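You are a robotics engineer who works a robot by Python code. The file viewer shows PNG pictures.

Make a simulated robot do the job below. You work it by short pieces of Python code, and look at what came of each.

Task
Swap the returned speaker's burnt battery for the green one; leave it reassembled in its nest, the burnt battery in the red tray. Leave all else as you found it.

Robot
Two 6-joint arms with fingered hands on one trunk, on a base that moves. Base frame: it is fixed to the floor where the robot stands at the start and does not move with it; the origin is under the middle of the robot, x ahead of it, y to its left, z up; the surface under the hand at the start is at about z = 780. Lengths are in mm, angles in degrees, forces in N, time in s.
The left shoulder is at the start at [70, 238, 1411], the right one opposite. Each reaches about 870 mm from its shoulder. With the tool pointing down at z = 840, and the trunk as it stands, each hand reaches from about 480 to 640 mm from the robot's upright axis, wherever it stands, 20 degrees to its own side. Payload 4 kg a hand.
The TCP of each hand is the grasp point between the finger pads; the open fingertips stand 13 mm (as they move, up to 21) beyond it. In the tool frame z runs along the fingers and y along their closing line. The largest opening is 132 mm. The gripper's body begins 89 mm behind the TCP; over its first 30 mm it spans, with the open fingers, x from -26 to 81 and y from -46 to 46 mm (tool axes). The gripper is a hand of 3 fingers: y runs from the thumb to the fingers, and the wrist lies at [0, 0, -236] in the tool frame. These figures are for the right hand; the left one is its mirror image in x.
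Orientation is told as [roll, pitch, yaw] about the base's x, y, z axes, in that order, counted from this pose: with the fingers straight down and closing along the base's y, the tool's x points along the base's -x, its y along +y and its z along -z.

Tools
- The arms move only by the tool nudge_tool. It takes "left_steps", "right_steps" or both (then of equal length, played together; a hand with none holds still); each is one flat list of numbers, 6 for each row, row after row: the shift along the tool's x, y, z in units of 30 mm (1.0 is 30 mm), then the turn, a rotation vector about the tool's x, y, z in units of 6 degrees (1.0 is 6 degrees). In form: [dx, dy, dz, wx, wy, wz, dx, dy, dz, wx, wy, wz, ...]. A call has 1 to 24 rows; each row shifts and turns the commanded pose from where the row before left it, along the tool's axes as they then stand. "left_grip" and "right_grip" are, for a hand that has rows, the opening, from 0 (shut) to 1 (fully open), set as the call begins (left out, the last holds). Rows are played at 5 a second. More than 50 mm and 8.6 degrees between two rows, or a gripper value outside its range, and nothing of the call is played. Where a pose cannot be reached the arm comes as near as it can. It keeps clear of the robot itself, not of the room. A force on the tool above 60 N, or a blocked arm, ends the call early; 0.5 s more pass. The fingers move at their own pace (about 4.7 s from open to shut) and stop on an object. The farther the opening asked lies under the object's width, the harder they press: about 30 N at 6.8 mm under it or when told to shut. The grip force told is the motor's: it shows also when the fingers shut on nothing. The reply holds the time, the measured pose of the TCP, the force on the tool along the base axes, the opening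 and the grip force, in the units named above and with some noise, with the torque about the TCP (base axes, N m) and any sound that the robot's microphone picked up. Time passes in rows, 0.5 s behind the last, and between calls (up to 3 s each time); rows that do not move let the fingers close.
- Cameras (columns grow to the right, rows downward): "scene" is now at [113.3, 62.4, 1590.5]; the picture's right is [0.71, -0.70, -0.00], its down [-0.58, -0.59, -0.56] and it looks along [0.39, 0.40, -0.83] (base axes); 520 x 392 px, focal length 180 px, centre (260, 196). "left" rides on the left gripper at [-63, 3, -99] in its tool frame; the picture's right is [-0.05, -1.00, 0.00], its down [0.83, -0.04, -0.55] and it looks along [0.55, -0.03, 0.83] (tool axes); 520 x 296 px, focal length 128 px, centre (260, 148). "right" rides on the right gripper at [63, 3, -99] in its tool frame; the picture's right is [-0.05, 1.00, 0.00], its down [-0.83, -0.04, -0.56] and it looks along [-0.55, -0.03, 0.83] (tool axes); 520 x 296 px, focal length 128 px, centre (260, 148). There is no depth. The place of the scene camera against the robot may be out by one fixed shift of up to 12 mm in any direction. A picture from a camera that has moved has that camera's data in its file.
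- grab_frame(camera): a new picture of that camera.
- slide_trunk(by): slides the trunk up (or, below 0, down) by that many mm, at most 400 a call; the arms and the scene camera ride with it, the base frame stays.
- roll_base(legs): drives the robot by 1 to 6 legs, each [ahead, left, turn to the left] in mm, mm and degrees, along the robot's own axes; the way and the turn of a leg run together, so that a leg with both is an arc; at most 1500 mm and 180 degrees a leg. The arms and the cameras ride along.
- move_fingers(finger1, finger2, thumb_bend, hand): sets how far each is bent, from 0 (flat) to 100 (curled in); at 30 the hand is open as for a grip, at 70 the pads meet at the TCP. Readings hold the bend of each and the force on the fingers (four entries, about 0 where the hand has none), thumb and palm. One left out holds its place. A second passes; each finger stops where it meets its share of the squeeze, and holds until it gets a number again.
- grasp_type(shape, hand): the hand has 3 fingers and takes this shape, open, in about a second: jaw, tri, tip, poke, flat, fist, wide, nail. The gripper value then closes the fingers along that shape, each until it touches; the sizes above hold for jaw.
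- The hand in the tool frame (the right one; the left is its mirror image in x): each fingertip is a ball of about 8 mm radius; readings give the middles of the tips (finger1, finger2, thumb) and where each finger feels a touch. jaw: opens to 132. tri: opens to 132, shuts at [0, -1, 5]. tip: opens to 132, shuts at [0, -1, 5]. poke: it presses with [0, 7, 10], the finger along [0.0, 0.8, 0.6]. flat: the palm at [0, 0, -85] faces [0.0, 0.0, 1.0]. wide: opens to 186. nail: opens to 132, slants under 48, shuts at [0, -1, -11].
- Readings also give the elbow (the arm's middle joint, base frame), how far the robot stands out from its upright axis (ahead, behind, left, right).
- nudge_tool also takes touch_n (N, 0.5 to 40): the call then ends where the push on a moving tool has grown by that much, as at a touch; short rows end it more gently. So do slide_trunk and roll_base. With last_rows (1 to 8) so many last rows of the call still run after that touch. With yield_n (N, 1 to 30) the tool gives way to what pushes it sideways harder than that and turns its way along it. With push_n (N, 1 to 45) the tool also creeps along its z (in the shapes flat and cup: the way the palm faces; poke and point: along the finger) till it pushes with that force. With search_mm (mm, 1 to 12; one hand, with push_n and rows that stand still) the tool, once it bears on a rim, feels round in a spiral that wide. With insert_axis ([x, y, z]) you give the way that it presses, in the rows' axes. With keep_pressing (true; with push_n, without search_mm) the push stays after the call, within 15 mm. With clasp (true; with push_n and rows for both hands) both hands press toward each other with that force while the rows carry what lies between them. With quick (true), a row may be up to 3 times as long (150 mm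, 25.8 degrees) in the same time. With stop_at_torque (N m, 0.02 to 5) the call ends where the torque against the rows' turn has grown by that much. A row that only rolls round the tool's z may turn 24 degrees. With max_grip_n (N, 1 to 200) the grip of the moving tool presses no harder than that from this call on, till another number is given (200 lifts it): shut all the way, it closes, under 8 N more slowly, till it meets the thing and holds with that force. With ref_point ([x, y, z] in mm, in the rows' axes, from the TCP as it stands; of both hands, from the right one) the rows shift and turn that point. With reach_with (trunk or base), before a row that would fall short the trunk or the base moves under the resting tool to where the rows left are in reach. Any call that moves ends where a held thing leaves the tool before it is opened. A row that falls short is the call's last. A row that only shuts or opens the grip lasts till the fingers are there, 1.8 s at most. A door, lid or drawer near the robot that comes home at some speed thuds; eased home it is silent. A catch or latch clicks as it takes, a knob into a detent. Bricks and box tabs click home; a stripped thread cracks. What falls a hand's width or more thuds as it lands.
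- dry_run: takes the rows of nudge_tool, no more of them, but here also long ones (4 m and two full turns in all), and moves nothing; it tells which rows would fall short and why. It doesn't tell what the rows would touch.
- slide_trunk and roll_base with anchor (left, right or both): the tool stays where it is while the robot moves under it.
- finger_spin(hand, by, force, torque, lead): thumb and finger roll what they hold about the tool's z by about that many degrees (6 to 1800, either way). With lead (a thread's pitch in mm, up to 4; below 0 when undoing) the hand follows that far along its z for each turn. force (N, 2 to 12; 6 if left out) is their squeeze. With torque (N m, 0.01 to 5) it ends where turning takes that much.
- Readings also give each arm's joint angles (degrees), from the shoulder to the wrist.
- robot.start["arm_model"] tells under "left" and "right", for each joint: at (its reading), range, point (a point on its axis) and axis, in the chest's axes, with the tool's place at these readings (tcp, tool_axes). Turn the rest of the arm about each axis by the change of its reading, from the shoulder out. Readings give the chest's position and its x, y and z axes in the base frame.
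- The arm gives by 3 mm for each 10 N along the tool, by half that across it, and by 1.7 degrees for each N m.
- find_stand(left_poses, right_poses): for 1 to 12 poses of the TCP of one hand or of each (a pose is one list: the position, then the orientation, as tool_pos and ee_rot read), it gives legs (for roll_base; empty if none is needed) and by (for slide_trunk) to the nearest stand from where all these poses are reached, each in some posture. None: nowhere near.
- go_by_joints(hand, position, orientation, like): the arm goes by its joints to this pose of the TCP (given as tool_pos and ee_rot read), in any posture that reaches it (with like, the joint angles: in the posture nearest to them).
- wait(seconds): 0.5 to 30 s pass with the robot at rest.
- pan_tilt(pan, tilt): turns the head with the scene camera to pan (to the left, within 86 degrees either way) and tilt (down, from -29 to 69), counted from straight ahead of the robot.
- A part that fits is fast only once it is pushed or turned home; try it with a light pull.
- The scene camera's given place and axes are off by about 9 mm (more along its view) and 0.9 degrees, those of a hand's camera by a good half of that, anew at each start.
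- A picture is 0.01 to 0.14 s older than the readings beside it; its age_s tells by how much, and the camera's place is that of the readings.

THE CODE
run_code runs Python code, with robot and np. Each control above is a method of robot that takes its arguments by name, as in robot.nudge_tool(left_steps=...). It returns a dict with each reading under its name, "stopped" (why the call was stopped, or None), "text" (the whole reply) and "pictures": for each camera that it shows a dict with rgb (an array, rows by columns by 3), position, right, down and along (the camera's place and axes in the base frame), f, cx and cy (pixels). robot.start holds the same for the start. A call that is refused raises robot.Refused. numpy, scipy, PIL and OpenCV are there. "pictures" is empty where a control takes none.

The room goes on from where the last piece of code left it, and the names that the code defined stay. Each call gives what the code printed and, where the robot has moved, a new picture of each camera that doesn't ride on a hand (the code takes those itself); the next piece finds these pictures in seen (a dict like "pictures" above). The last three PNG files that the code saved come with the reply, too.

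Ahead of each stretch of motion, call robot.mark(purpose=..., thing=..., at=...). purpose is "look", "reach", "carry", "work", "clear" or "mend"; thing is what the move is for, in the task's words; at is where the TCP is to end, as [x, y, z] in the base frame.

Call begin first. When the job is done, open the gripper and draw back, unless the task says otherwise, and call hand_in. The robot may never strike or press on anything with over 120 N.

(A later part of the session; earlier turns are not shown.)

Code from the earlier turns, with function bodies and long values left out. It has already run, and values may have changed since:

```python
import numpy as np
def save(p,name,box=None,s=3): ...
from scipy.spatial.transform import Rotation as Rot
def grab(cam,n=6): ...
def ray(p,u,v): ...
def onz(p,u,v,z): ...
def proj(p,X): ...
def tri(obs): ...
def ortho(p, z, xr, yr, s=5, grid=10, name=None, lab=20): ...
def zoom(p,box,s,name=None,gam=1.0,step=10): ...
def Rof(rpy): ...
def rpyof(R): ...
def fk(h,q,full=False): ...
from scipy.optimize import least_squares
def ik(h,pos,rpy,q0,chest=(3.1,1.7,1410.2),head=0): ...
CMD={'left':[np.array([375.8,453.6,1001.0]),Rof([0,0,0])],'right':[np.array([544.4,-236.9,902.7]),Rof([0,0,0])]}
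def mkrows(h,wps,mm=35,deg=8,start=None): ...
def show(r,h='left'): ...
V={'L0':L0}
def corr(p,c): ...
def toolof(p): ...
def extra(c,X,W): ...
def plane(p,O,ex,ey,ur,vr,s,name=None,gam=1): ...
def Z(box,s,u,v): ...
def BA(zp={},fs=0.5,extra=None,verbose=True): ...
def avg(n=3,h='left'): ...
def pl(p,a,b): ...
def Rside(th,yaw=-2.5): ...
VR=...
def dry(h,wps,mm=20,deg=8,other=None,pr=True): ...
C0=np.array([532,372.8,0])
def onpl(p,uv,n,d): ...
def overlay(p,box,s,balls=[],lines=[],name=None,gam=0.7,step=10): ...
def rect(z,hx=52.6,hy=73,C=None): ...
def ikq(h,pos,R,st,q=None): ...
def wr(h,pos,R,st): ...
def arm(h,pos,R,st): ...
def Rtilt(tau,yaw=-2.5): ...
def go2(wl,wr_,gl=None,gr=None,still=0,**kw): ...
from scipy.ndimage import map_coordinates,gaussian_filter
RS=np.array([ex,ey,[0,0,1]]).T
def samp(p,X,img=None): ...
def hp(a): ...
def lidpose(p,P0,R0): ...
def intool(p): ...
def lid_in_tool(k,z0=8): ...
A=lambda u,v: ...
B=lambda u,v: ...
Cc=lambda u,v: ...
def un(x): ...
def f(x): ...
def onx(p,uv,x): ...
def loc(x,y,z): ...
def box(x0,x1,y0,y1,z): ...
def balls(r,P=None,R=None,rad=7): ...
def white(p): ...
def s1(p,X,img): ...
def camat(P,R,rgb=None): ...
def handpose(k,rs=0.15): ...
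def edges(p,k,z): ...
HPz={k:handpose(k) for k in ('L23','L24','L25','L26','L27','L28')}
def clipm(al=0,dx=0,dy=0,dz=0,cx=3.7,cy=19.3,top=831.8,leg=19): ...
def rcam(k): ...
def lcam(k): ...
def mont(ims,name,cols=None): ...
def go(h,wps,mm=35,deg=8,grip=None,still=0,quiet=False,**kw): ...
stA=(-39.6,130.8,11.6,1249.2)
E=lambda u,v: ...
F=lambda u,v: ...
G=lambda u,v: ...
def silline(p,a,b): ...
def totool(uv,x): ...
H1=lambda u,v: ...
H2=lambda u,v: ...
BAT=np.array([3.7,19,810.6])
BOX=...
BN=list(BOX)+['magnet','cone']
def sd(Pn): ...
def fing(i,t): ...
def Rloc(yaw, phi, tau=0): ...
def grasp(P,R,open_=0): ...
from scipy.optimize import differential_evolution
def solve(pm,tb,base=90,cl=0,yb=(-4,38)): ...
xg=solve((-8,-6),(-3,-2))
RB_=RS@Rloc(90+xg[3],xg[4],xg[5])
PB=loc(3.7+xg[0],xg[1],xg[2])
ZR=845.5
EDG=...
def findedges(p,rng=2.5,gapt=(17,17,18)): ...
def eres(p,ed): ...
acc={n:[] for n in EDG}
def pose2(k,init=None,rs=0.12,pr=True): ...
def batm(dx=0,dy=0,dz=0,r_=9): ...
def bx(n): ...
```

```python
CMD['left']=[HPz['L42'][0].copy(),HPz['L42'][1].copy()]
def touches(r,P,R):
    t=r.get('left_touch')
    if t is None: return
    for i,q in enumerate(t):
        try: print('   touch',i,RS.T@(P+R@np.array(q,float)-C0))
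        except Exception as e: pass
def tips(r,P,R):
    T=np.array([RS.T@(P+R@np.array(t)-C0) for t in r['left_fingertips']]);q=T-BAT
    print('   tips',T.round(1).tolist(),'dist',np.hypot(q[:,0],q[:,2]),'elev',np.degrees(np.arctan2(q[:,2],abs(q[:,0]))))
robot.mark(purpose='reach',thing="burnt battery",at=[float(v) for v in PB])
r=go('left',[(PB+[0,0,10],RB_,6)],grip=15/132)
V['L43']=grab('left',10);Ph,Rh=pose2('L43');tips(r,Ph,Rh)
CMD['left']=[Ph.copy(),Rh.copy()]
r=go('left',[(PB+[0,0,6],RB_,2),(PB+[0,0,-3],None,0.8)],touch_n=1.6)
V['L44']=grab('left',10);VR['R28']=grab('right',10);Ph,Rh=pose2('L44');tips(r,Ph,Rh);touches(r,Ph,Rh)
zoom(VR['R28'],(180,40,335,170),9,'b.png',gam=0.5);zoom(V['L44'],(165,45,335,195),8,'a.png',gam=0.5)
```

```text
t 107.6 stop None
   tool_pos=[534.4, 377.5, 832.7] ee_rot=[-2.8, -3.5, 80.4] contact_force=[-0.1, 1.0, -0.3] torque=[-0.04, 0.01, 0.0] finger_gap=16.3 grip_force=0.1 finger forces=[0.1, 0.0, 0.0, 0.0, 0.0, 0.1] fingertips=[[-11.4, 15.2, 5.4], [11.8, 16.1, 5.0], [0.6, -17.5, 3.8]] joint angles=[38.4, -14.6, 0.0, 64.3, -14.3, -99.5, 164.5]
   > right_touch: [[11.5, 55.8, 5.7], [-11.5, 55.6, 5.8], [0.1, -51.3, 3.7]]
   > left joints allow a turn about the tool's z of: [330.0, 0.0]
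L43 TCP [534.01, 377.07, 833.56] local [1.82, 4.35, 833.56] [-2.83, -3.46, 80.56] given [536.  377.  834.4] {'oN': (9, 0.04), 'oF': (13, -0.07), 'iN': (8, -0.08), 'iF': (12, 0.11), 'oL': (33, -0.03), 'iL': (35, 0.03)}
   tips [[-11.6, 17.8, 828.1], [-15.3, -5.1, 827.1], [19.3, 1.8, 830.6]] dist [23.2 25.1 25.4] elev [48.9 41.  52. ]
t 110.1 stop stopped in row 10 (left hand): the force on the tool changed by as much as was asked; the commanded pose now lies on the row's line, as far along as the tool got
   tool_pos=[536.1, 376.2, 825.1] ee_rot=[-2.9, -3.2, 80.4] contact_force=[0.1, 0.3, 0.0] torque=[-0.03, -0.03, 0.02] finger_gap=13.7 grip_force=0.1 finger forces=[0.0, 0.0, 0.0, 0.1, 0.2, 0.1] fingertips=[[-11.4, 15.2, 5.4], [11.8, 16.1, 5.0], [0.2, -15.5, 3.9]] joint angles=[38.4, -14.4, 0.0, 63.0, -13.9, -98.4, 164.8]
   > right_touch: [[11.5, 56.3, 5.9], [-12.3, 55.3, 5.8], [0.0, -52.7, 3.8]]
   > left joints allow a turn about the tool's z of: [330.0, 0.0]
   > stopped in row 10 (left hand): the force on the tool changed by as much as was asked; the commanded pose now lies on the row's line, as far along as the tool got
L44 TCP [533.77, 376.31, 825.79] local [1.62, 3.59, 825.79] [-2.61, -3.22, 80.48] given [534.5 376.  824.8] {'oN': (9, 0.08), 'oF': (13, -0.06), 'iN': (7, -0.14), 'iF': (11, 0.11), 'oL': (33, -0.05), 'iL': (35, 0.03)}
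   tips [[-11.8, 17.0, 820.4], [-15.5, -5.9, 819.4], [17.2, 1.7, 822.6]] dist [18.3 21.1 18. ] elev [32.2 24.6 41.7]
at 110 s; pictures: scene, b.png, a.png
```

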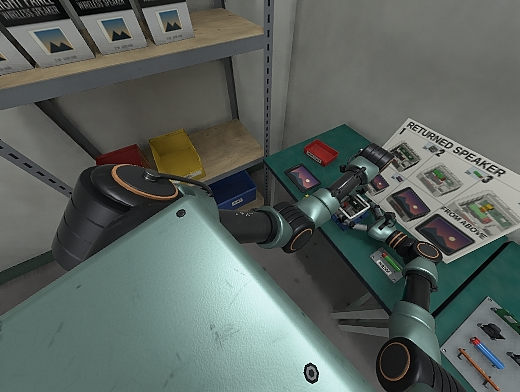

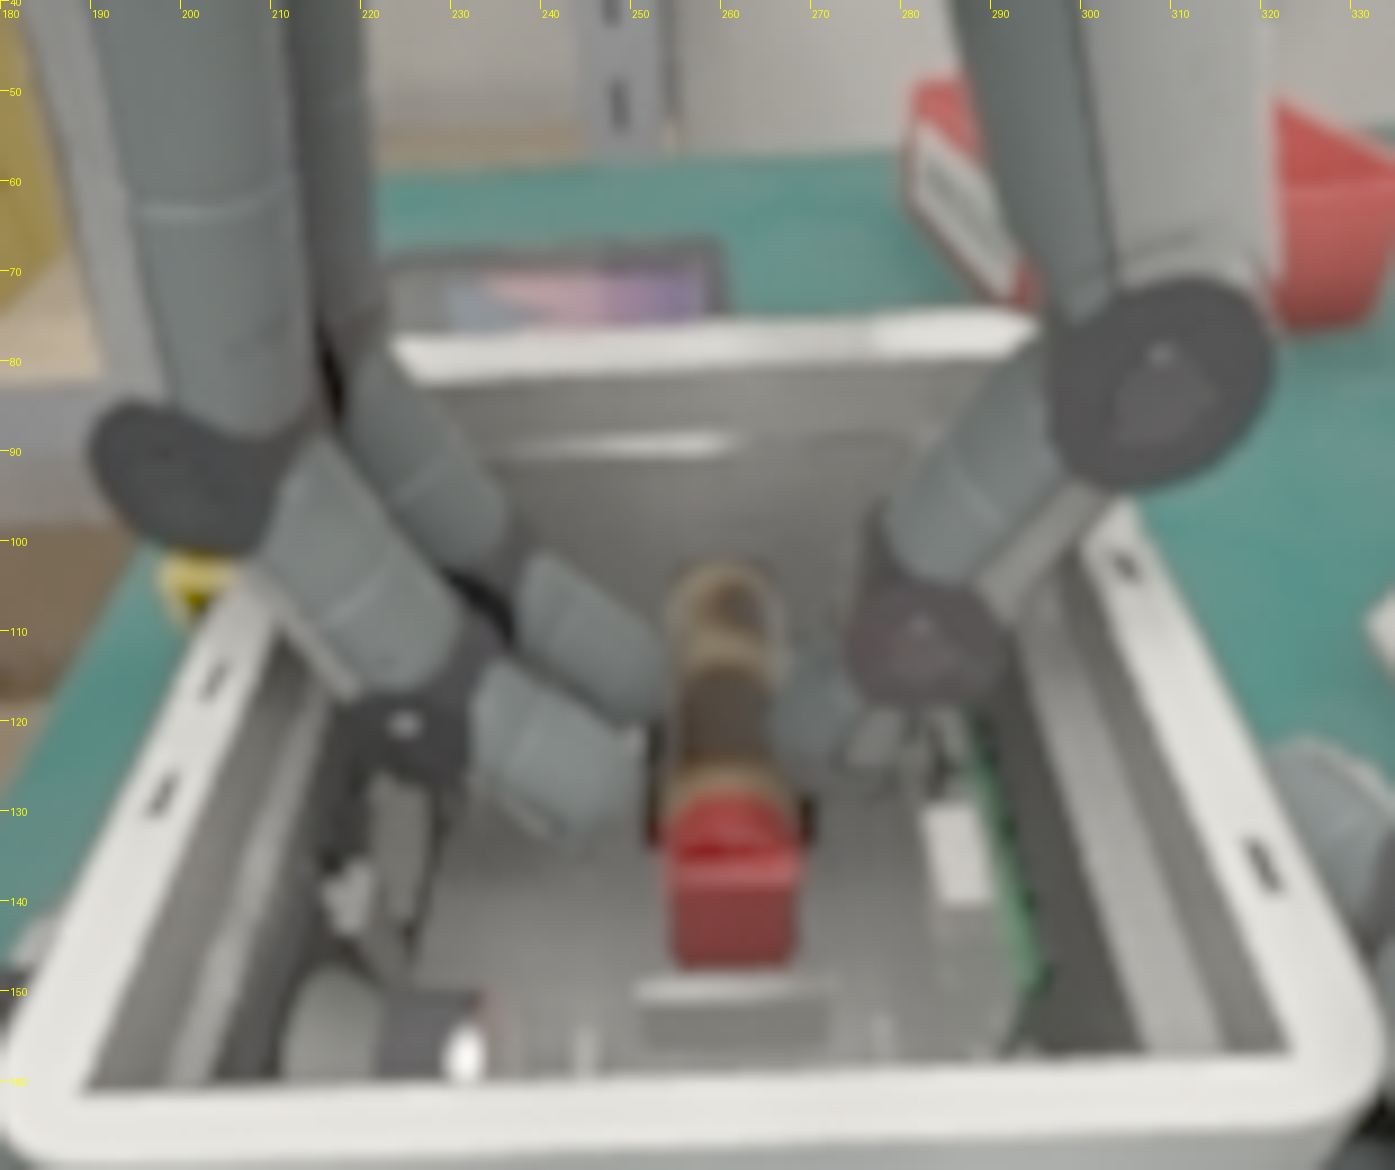

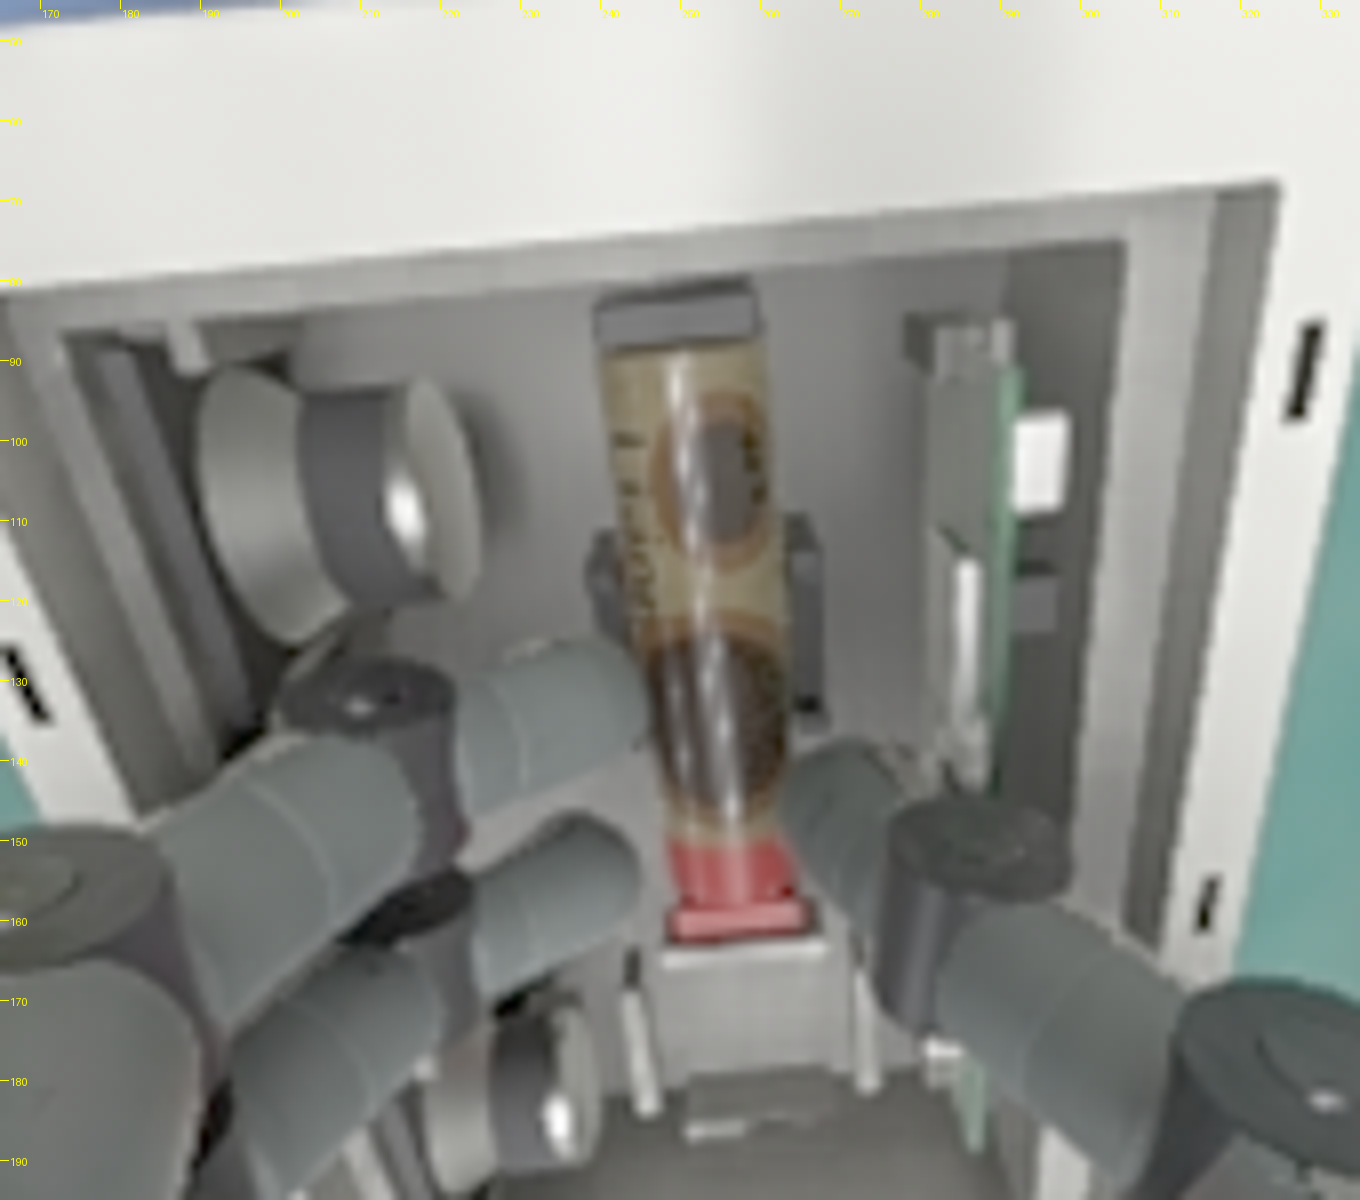

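```python
def clear(P,R,ts):
    o=[]
    for i in range(3):
        Jn,rad=fing(i,ts[i]);D=sd(RS.T@(P-C0)+Jn@(RS.T@R).T)-rad[:,None];k=np.unravel_index(D.argmin(),D.shape);o.append((round(float(D.min()),1),BN[k[1]],int(k[0])))
    return o
print(clear(Ph,Rh,[15.2,16.1,15.5]),clear(Ph-[0,0,1],Rh,[15.2,16.1,15.5]))
for phi in (3,4.5,6,7.5):
  for z in (823,822,821):
    best=None
    for dx in np.arange(-3,1.1,0.5):
        g=grasp(np.array([3.7+dx,3.2,z]),Rloc(90-9,phi,-3))
        if abs(g[1][:2].mean()+1-g[1][2])<0.6: print(phi,z,dx,[(float(a_),b_,c_) for a_,b_,c_ in g[0]],g[1],g[2])
```

```text
[(3.0, 'padN', 18), (0.4, 'frameN', 8), (1.1, 'pcb', 5)] [(2.1, 'padN', 17), (0.1, 'frameN', 8), (0.5, 'pcb', 5)]
3 823 -1.5 [(0.0, 'padN', 17), (2.0, 'rimN', 13), (-0.1, 'pcb', 5)] [15.1 11.9 14.7] [27.1 21.9 34.4]
3 822 -1.5 [(-0.4, 'padN', 17), (1.3, 'rimN', 13), (-1.1, 'pcb', 6)] [15.5 12.3 15.3] [23.  18.1 30.3]
3 821 -1.5 [(-0.7, 'padN', 0), (0.7, 'rimN', 13), (-2.0, 'pcb', 6)] [15.9 12.6 15.8] [19.1 14.3 26.3]
3 821 -1.0 [(-0.7, 'padN', 0), (0.9, 'rimN', 13), (-2.1, 'pcb', 6)] [16.5 13.1 15.3] [19.  14.2 26.3]
4.5 823 -2.0 [(-0.2, 'padN', 17), (0.5, 'rimN', 13), (0.7, 'pcb', 5)] [14.9 11.7 14.8] [25.8 20.7 36.2]
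4.5 823 -1.5 [(-0.3, 'padN', 17), (0.7, 'rimN', 13), (0.6, 'pcb', 5)] [15.4 12.2 14.3] [25.6 20.5 36. ]
4.5 822 -1.5 [(-0.4, 'padN', 17), (0.0, 'rimN', 13), (-0.3, 'pcb', 5)] [15.8 12.6 15. ] [21.6 16.6 31.9]
4.5 821 -1.5 [(-1.0, 'padN', 0), (-0.5, 'rimN', 13), (-1.2, 'pcb', 6)] [16.2 12.9 15.6] [17.7 12.9 27.9]
6 823 -2.0 [(-0.6, 'padN', 17), (-0.8, 'rimN', 13), (1.4, 'pcb', 5)] [15.2 12.  14.5] [24.4 19.3 37.8]
6 822 -2.0 [(-0.5, 'padN', 17), (-1.3, 'rimN', 13), (0.5, 'pcb', 5)] [15.6 12.4 15.2] [20.4 15.4 33.7]
6 821 -2.0 [(-1.3, 'padN', 0), (-2.0, 'rimN', 14), (-0.2, 'pcb', 6)] [16.  12.6 15.7] [16.5 11.6 29.7]
6 821 -1.5 [(-1.3, 'padN', 0), (-1.8, 'rimN', 14), (-0.4, 'pcb', 6)] [16.5 13.1 15.3] [16.3 11.4 29.5]
7.5 823 -2.5 [(-0.8, 'padN', 17), (-2.1, 'rimN', 13), (2.1, 'pFR', 0)] [15.  11.8 14.6] [23.2 18.1 39.6]
7.5 822 -2.5 [(-0.7, 'rimN', 13), (-2.7, 'rimN', 14), (1.4, 'pcb', 5)] [15.4 12.1 15.3] [19.2 14.2 35.5]
7.5 822 -2.0 [(-0.7, 'padN', 0), (-2.6, 'rimN', 14), (1.2, 'pcb', 5)] [15.9 12.7 14.8] [18.9 14.  35.2]
7.5 821 -2.0 [(-1.6, 'padN', 0), (-3.4, 'rimN', 14), (0.5, 'pcb', 5)] [16.2 12.9 15.5] [15.  10.2 31.3]
at 110 s; pictures: none, as the robot has not moved
```

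```python
CMD['left']=[Ph.copy(),Rh.copy()]
RB_=RS@Rloc(81,4.2,-3);PB=loc(2.2,3.2,821.8)
r=go('left',[(PB+[0,0,3],RB_,1),(PB-[0,0,0.5],None,0.8)],touch_n=5,still=2)
V['L45']=grab('left',10);VR['R29']=grab('right',10);Ph,Rh=pose2('L45');tips(r,Ph,Rh);touches(r,Ph,Rh)
zoom(VR['R29'],(180,40,335,170),9,'b.png',gam=0.5);zoom(V['L45'],(165,45,335,195),8,'a.png',gam=0.5)
```

```text
t 112.6 stop stopped in row 9 (left hand): the force on the tool changed by as much as was asked; the commanded pose now lies on the row's line, as far along as the tool got
   tool_pos=[536.3, 376.0, 823.3] ee_rot=[-3.8, -3.7, 78.4] contact_force=[-3.5, 0.4, 3.4] torque=[-0.02, -0.02, -0.03] finger_gap=13.8 grip_force=0.1 finger forces=[0.0, 1.8, 0.0, 0.0, 5.1, 0.0] fingertips=[[-11.4, 15.2, 5.4], [11.8, 15.6, 4.7], [0.2, -15.5, 3.9]] joint angles=[37.4, -14.6, 0.0, 64.2, -14.3, -97.4, 162.8]
   > left_mean force: [-2.15, 0.02, 4.11]
   > left_touch: [-, [12.9, 45.6, -24.3], [-0.4, -30.5, -2.3]]
   > right_mean force: [-1.76, 0.64, 0.99]
   > right_touch: [[12.2, 55.8, 6.5], [-11.6, 55.4, 5.4], [-0.2, -51.7, 3.9]]
   > left joints allow a turn about the tool's z of: [330.0, -10.0]
   > stopped in row 9 (left hand): the force on the tool changed by as much as was asked; the commanded pose now lies on the row's line, as far along as the tool got
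L45 TCP [534.09, 375.93, 823.83] local [1.95, 3.22, 823.83] [-3.71, -3.77, 78.79] given [535.  375.2 823.3] {'oN': (8, 0.05), 'oF': (13, -0.09), 'iN': (6, -0.13), 'iF': (11, 0.16), 'oL': (33, -0.05), 'iL': (35, 0.05)}
   tips [[-10.9, 17.1, 818.2], [-14.9, -5.7, 817.4], [17.5, 0.8, 820.9]] dist [16.5 19.8 17.2] elev [27.5 20.  36.8]
   touch 1 [-46.7  -3.8 844.2]
   touch 2 [ 31.9  -1.2 828.1]
at 113 s; pictures: scene, b.png, a.png
```

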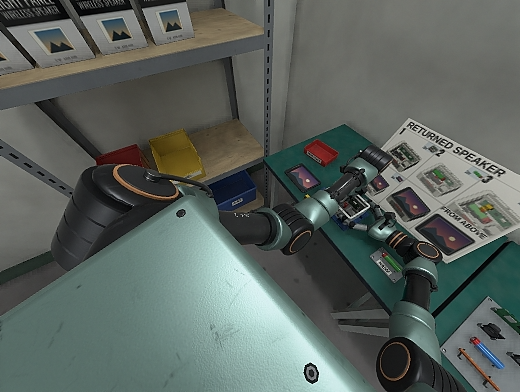

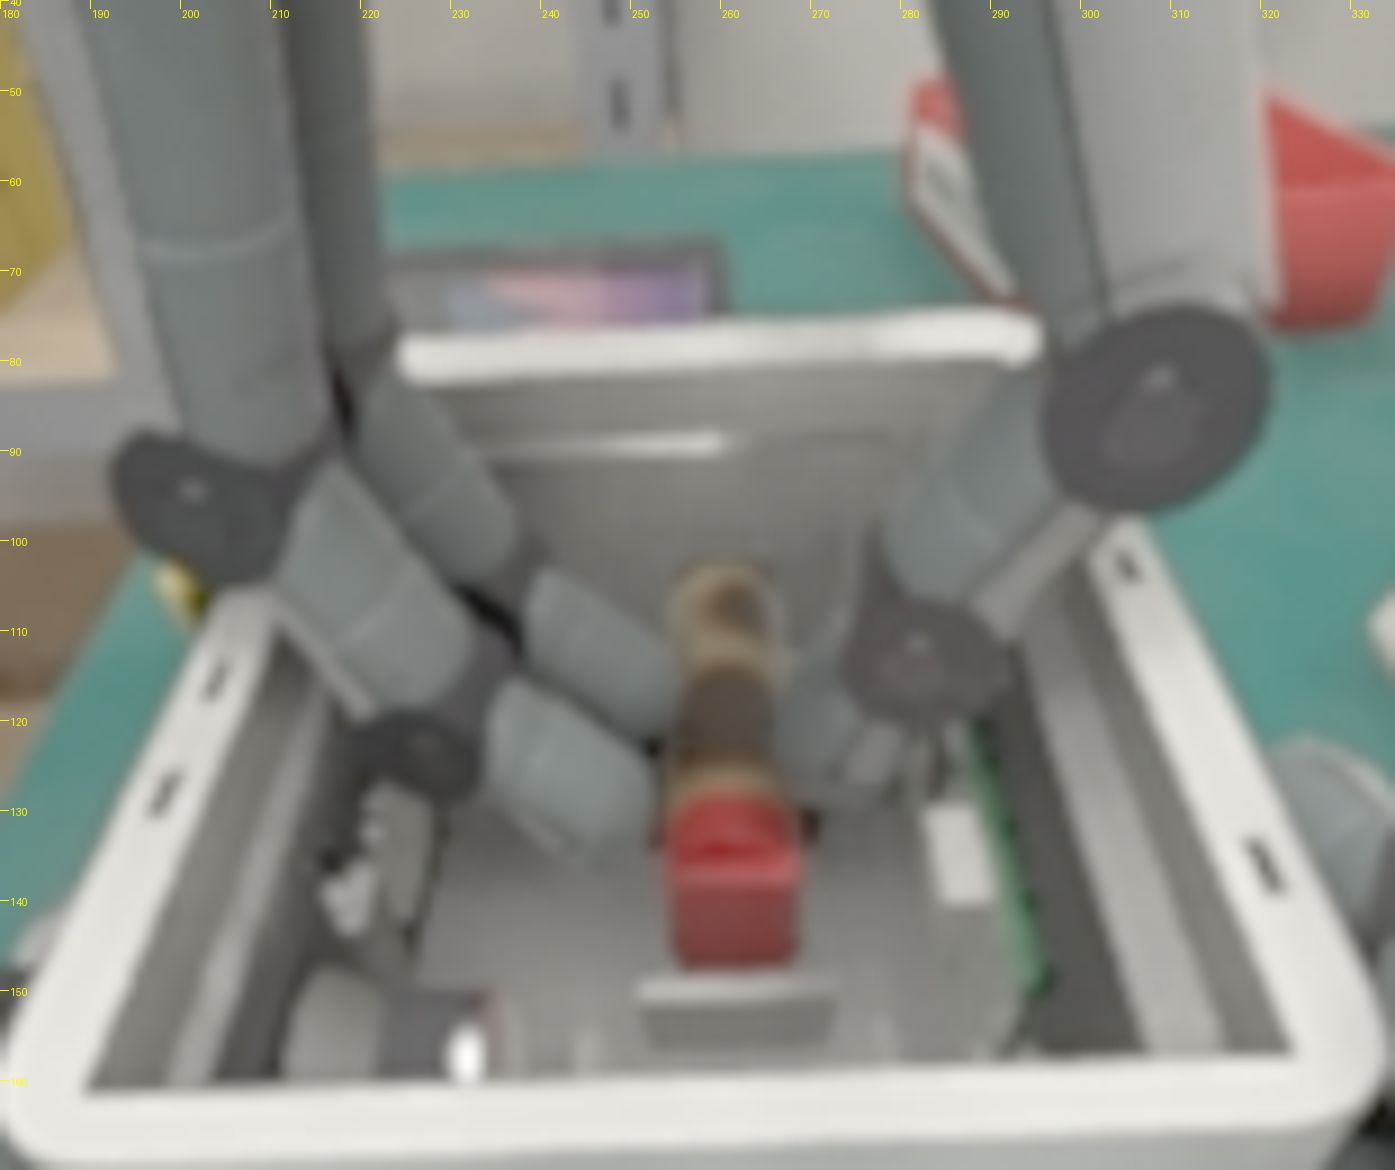

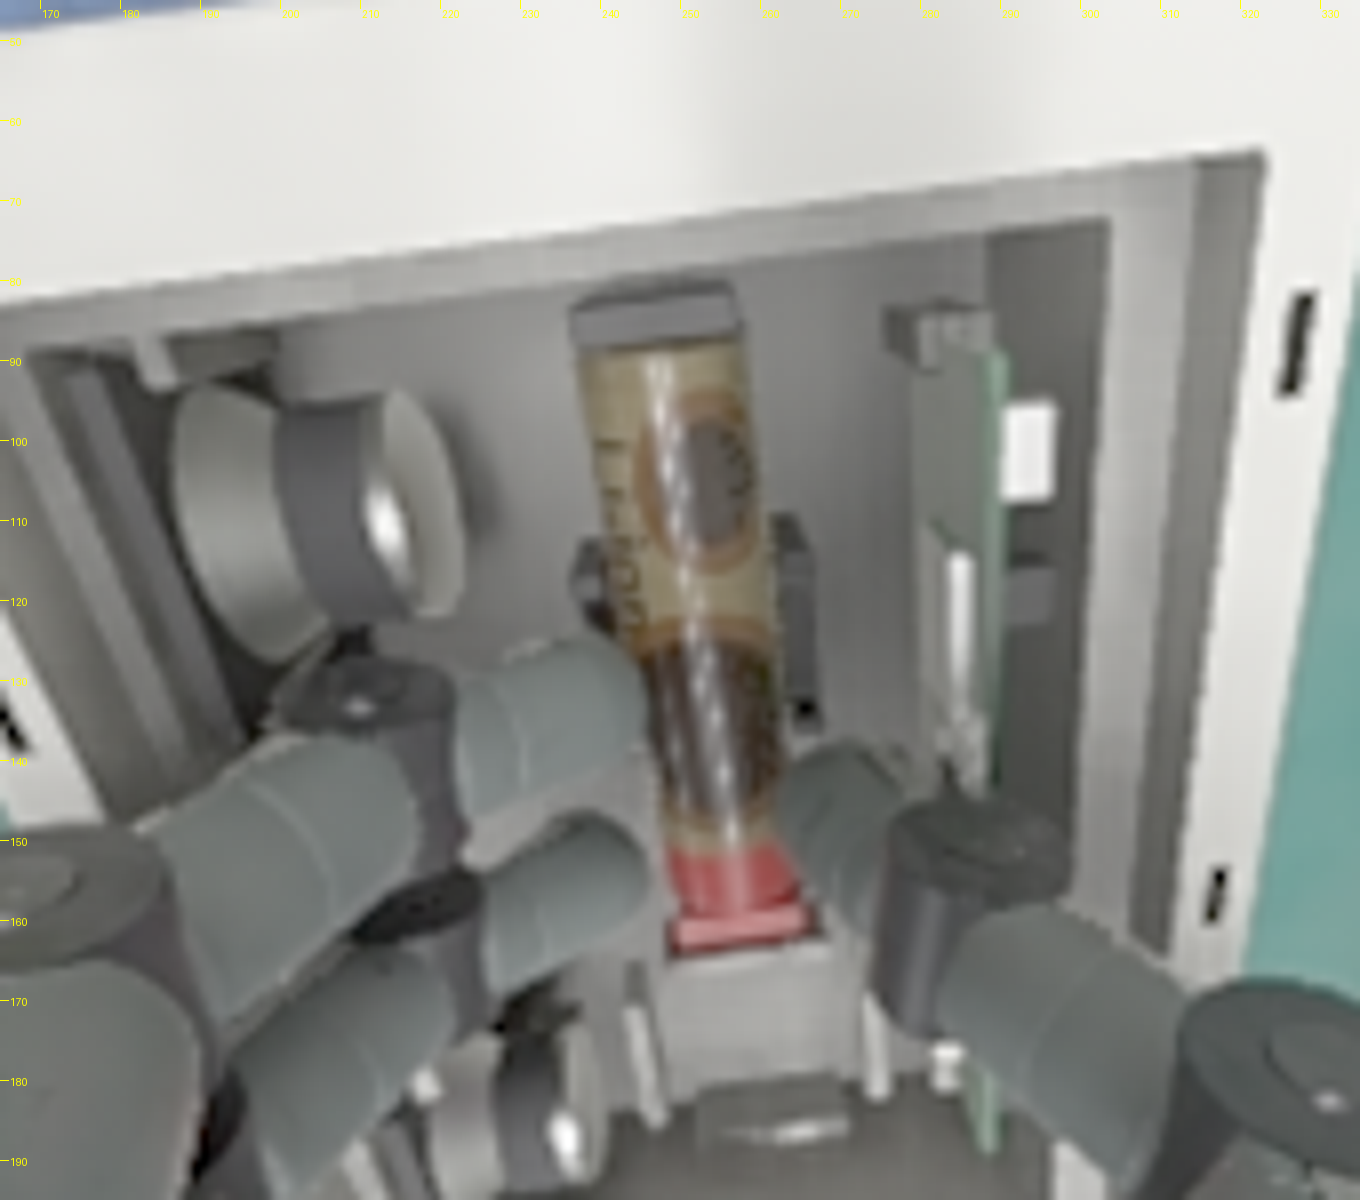

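```python
CMD['left']=[Ph-[0,0,1.3],Rh.copy()]
r=go('left',[(CMD['left'][0]-[0,0,0.9],None,0.3)],still=4,grip=0.0,max_grip_n=20)
V['L46']=grab('left',10);VR['R30']=grab('right',10);Ph,Rh=pose2('L46');tips(r,Ph,Rh);touches(r,Ph,Rh)
zoom(VR['R30'],(180,40,335,170),9,'b.png',gam=0.5);zoom(V['L46'],(165,45,335,195),8,'a.png',gam=0.5)
```

```text
t 114.5 stop None
   tool_pos=[536.6, 376.1, 823.2] ee_rot=[-3.9, -3.9, 78.7] contact_force=[-2.2, -0.6, 2.1] torque=[0.03, 0.03, 0.03] finger_gap=6.3 grip_force=5.2 finger forces=[3.2, 1.9, 0.0, 0.1, 3.6, 0.0] fingertips=[[-11.4, 13.2, 5.9], [11.6, 9.5, 4.7], [-0.3, -10.9, 4.4]] joint angles=[37.4, -14.6, 0.0, 64.1, -14.3, -97.4, 162.9]
   > left_mean force: [-1.73, -0.29, 2.42]
   > left_touch: [[-12.7, 8.7, 11.3], [11.5, 5.9, 9.4], [0.6, -7.8, 10.1]]
   > right_mean force: [-2.16, 0.62, 1.06]
   > right_touch: [[12.0, 56.1, 5.8], [-11.9, 55.7, 6.1], [-0.1, -52.4, 4.4]]
   > left joints allow a turn about the tool's z of: [330.0, -10.0]
L46 TCP [534.44, 376.14, 823.75] local [2.29, 3.44, 823.75] [-3.7, -3.8, 78.89] given [535.2 375.3 823.2] {'oN': (8, 0.04), 'oF': (13, -0.08), 'iN': (6, -0.11), 'iF': (11, 0.16), 'oL': (33, -0.06), 'iL': (35, 0.05)}
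   tips [[-8.6, 17.0, 817.8], [-8.5, -6.3, 817.7], [13.4, 2.3, 820.1]] dist [14.2 14.1 13.6] elev [30.3 30.3 44.4]
   touch 0 [ -3.6  17.9 812.8]
   touch 1 [ -4.6  -6.5 813.3]
   touch 2 [ 10.6   2.2 814.2]
at 115 s; pictures: scene, b.png, a.png
```

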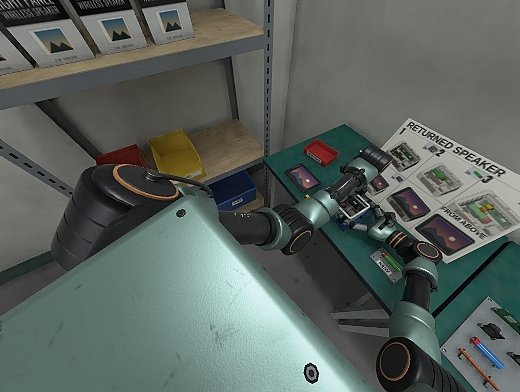

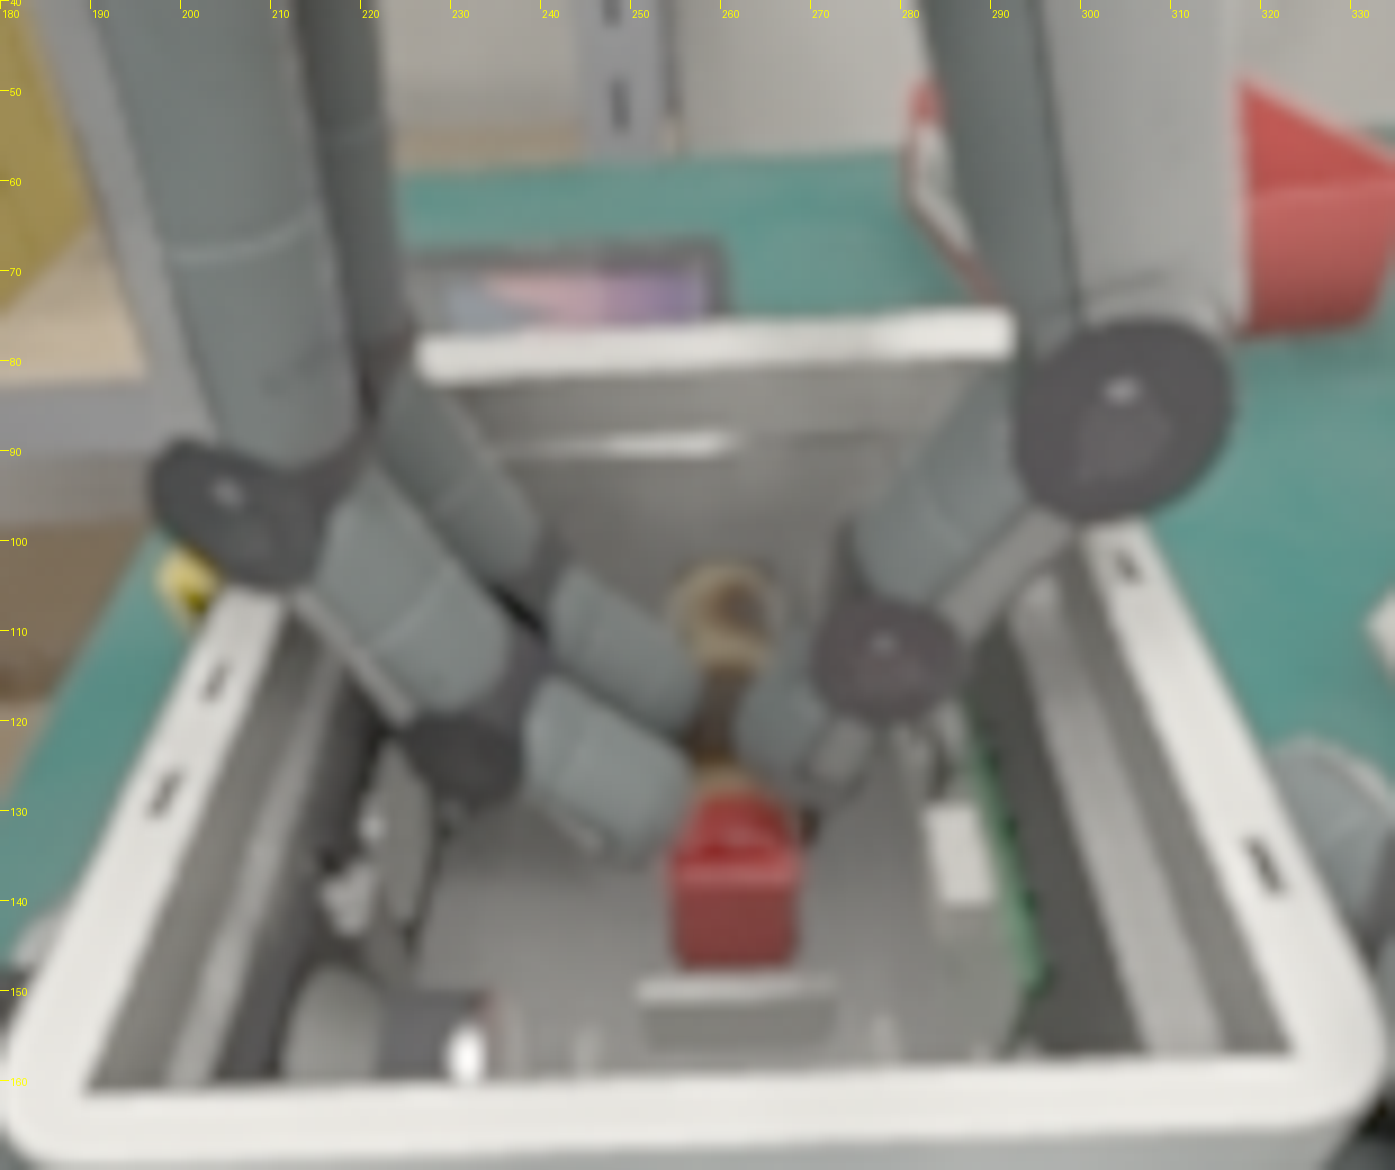

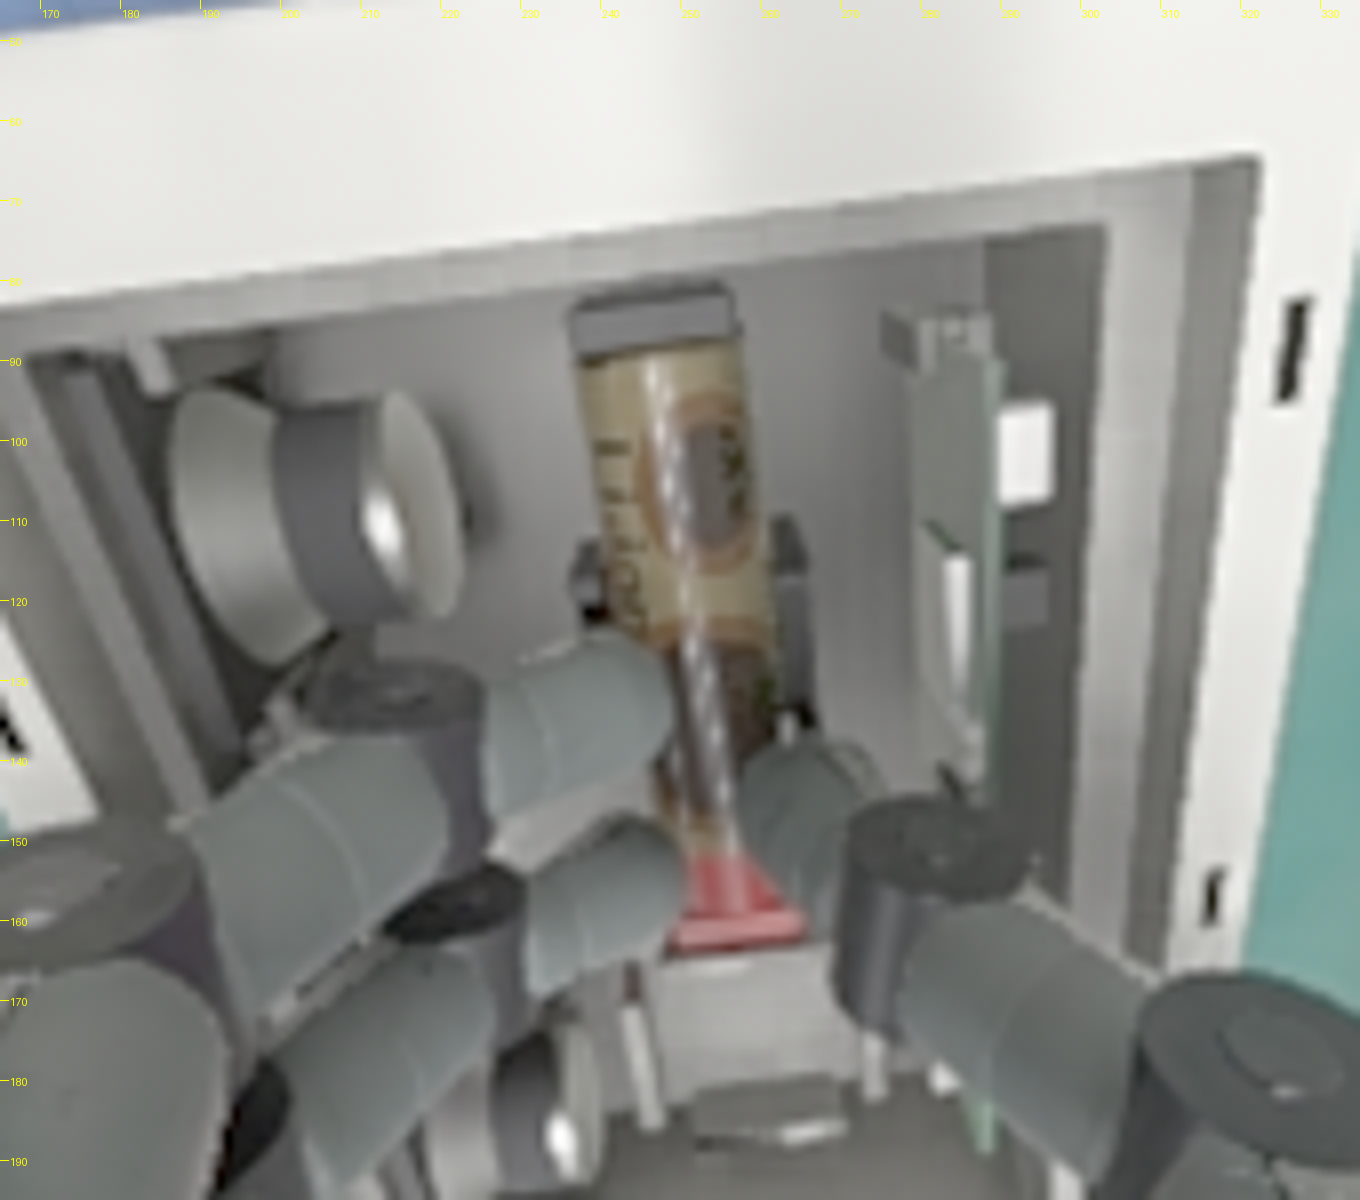

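```python
import inspect
print(CMD)
print(BAT, BOX)
V['L47']=grab('left',4); VR['R31']=grab('right',4)
zoom(V['L47'],(160,60,360,260),5,'a.png',0.7,20)
zoom(VR['R31'],(160,60,360,260),5,'b.png',0.7,20)
```

```text
{'left': [array([534.1, 375.9, 821.6]), array([[-0.2, -1. ,  0.1],
       [-1. ,  0.2,  0.1],
       [-0.1, -0.1, -1. ]])], 'right': [array([529.4, 328.5, 820. ]), array([[ 0. ,  1. ,  0. ],
       [ 0.3, -0. ,  1. ],
       [ 1. ,  0. , -0.3]])]}
[  3.7  19.  810.6] {'pcb': (31.5, 33.5, -50, 50, 798, 830), 'can': (28.7, 32, 12.6, 30.6, 812, 826.5), 'conn': (26, 32, -33, -18.7, 820, 828.5), 'ledgeF': (40.3, 54, -73, 73, 790, 833.4), 'rimF': (46.2, 54, -73, 73, 790, 845), 'ledgeN': (-54, -43.3, -73, 73, 790, 833.4), 'rimN': (-54, -46.4, -73, 73, 790, 845), 'rimL': (-54, 54, 61, 74, 790, 845), 'ledgeL': (-54, 54, 58, 74, 790, 833.4), 'frameN': (-43, -39.5, -60, 55, 798, 832), 'hold': (-40, -37, 15, 25, 798, 825.5), 'hold2': (-40, -37, -30, -20.5, 798, 825.5), 'endR': (-4.5, 11.8, -18, -14, 798, 817), 'endL': (-4.5, 11.8, 52.5, 56, 798, 817), 'padF': (13, 16.8, 7, 30.5, 798, 809.3), 'padN': (-9.4, -5.6, 7, 30.5, 798, 809.3), 'pFR': (13.2, 16.8, 7.2, 10.3, 798, 813), 'pFL': (13.2, 16.8, 27.3, 30.4, 798, 813), 'pNR': (-9.4, -5.8, 7.2, 10.3, 798, 813), 'pNL': (-9.4, -5.8, 27.3, 30.4, 798, 813)}
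at 115 s; pictures: a.png, b.png
```

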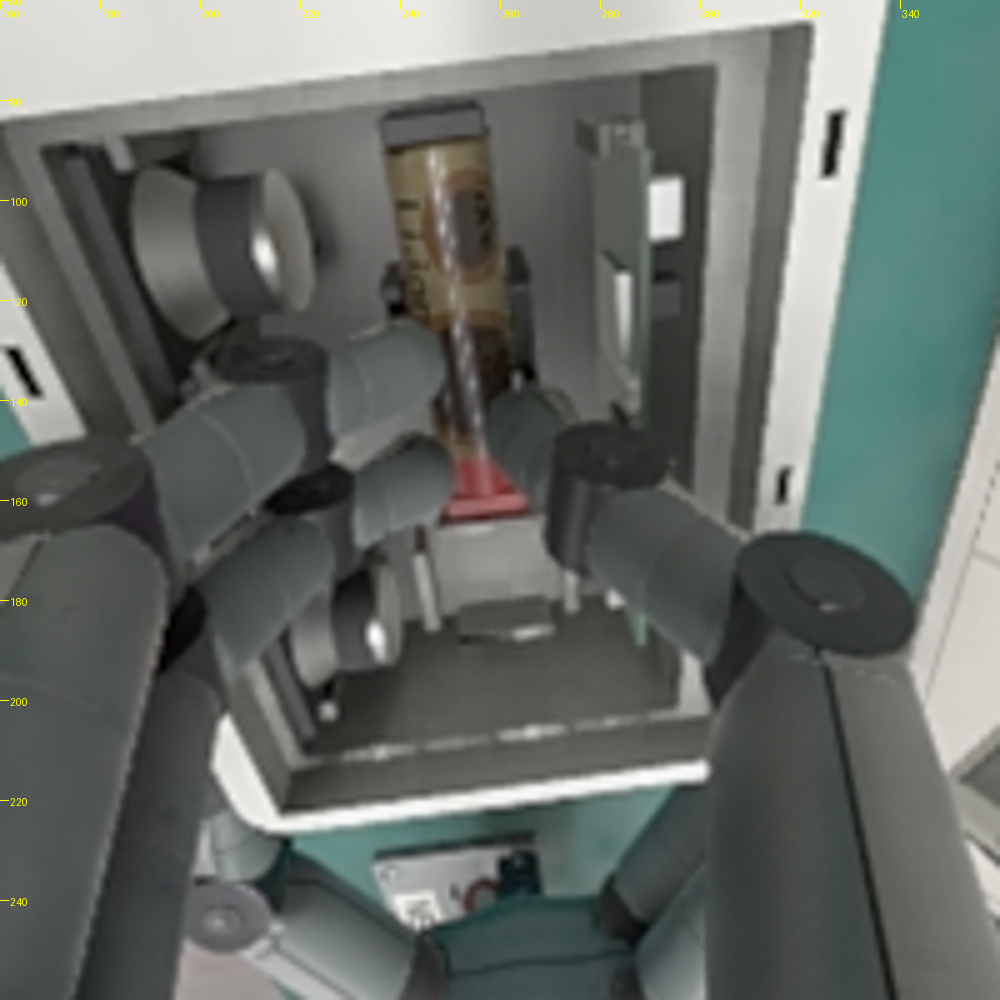

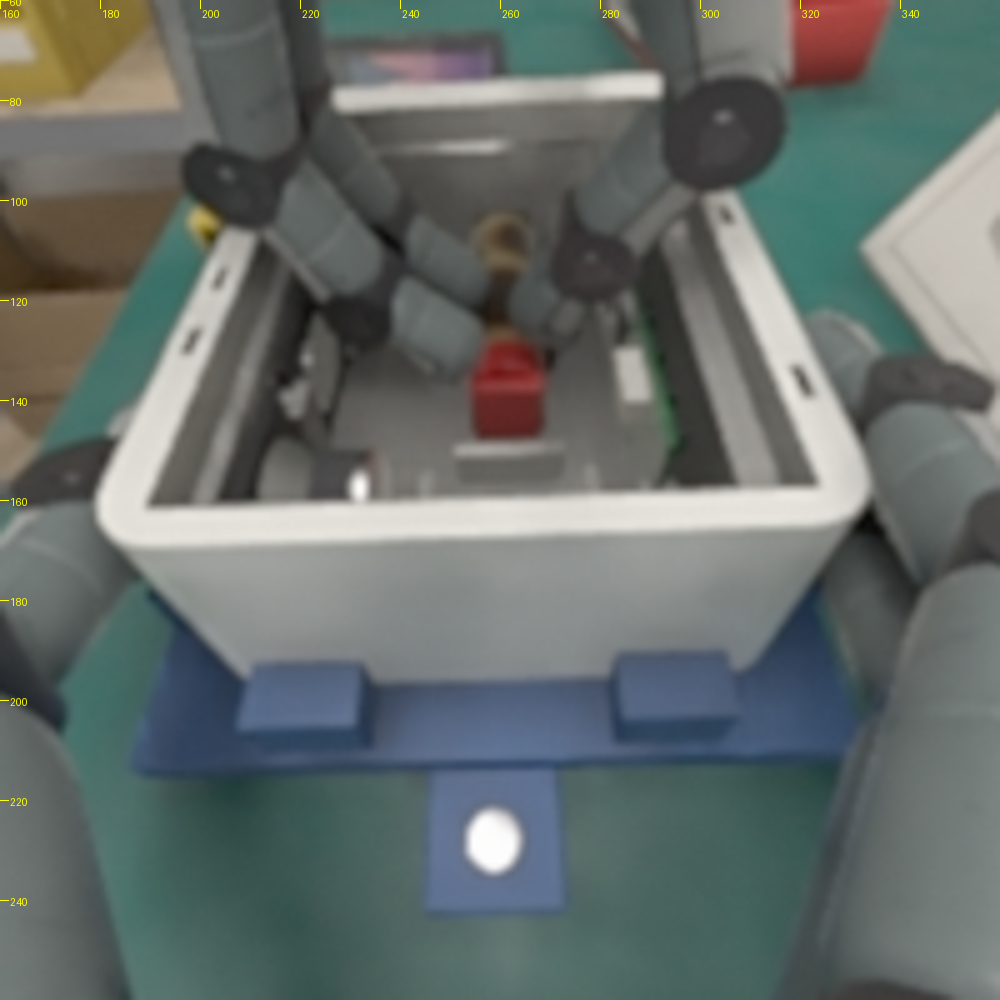

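```python
BAT=np.array([3.7,19,808.6]);DD=15.0
def grasp(P,R,open_=0,tmin=8):
    out=[];ts=[];an=[];ys=[]
    for i in range(3):
        sg=1 if i<2 else -1;p0=P+R@np.array([(-12,12,0)[i],0,(5.2,5.2,4)[i]])-BAT;d=sg*R[:,1]
        a_=p0[[0,2]];b_=d[[0,2]];disc=(a_@b_)**2-(b_@b_)*(a_@a_-DD**2)
        if disc<0: return None
        t=(-(a_@b_)+np.sqrt(disc))/(b_@b_);q=p0+t*d
        if t<TMIN: return None
        ts.append(t);an.append(np.degrees(np.arctan2(q[2],abs(q[0]))));ys.append(q[1])
        Jn,rad=fing(i,t+open_);D=sd(P+Jn@R.T)-rad[:,None];k=np.unravel_index(D.argmin(),D.shape);out.append((round(float(D.min()),1),BN[k[1]],int(k[0])))
    return out,np.array(ts),np.array(an),np.array(ys)
P,R=pose2('L47');tips(r,P,R);touches(r,P,R)
print(clear(P,R,[13.2,9.5,10.9]))
def solve2(pm,tb,base=90,cl=0,yb=(-4,38),sym=True):
    def cost(x):
        g=grasp(np.array([3.7+x[0],x[1],x[2]]),Rloc(base+x[3],x[4],x[5]))
        if g is None: return 500
        w=np.clip((g[3][2]-g[3][1])/(g[3][0]-g[3][1]),0,1)
        al=(w*g[2][0]+(1-w)*g[2][1]+g[2][2])/2
        return al+20*max(0,cl-min(o[0] for o in g[0]))+sym*2*max(0,abs(g[1][:2].mean()+0.5-g[1][2])-0.7)+max(0,g[2].max()-42)
    s=differential_evolution(cost,[(-9,9),yb,(810,828),pm,(-5,15),tb],seed=2,maxiter=80,popsize=10,polish=False)
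    x=s.x;print(base,round(s.fun,1),x,grasp(np.array([3.7+x[0],x[1],x[2]]),Rloc(base+x[3],x[4],x[5])));return x
TMIN=8
solve2((-0.1,0.1),(-0.1,0.1));solve2((-9,-8),(-5,5));solve2((-25,0),(-15,15))
TMIN=0
solve2((-24,0),(-15,15));solve2((-24,0),(-15,15),sym=False);solve2((-35,0),(-15,15),sym=False)
print(RB_,PB,rpyof(RS.T@CMD['left'][1]))
```

```text
L47 TCP [534.44, 376.14, 823.75] local [2.29, 3.44, 823.75] [-3.7, -3.8, 78.89] given [535.2 375.3 823.2] {'oN': (8, 0.04), 'oF': (13, -0.08), 'iN': (6, -0.11), 'iF': (11, 0.16), 'oL': (33, -0.06), 'iL': (35, 0.05)}
   tips [[-8.6, 17.0, 817.8], [-8.5, -6.3, 817.7], [13.4, 2.3, 820.1]] dist [15.3 15.2 15. ] elev [36.8 36.8 49.8]
   touch 0 [ -3.6  17.9 812.8]
   touch 1 [ -4.6  -6.5 813.3]
   touch 2 [ 10.6   2.2 814.2]
[(0.2, 'padN', 19), (0.9, 'endR', 0), (1.2, 'pFR', 17)]
90 55.2 [ -1.3   3.9 823.2  -0.1   1.9  -0. ] ([(-0.4, 'padN', 19), (-0.4, 'endR', 0), (-0.4, 'pFR', 0)], array([10.9, 10.9, 11.3]), array([37.1, 37.1, 47.1]), array([ -3. , -27. , -15.1]))
90 38.1 [ -1.1   1.8 822.6  -8.8   1.   -5. ] ([(-0.0, 'padN', 19), (0.1, 'endR', 0), (-0.0, 'pcb', 6)], array([12.3, 10.1, 12.4]), array([40.7, 30.8, 41.9]), array([ -3.1, -27. , -18.8]))
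90 26.1 [ -1.1   1.4 820.8 -25.    5.8 -13. ] ([(-0.0, 'padN', 19), (0.0, 'rimN', 14), (-0.0, 'pcb', 7)], array([16.7,  9.9, 14.5]), array([42.8, 16.5, 33.7]), array([  1. , -23. , -22.7]))
90 42.1 [ -0.9  24.9 822.8 -22.8  -1.1   3.5] ([(0.0, 'magnet', 5), (-0.0, 'padN', 17), (-0.0, 'can', 5)], array([17.6,  6.3, 12.9]), array([32.8, 40.3, 43. ]), array([23.4, -3. ,  0.6]))
90 25.9 [ -8.8   4.6 821.1 -24.    2.3 -11.1] ([(-0.0, 'padN', 19), (0.0, 'rimN', 14), (-0.0, 'pcb', 7)], array([ 8. ,  0.8, 23.5]), array([42.2, 20.1, 30.5]), array([  0.6, -23.8, -23. ]))
90 24.0 [ -8.9   5.7 820.9 -26.9   2.6 -11.7] ([(-0.0, 'padN', 19), (-0.0, 'rimN', 14), (-0.0, 'pcb', 7)], array([ 8.6,  0.2, 24.5]), array([42.3, 18.8, 28.6]), array([  2.1, -22.6, -23.3]))
[[-0.2 -1.   0.1]
 [-1.   0.2  0. ]
 [-0.1 -0.1 -1. ]] [534.3 375.9 821.8] [-3.7 -3.8 81.3]
at 115 s; pictures: none, as the robot has not moved
```

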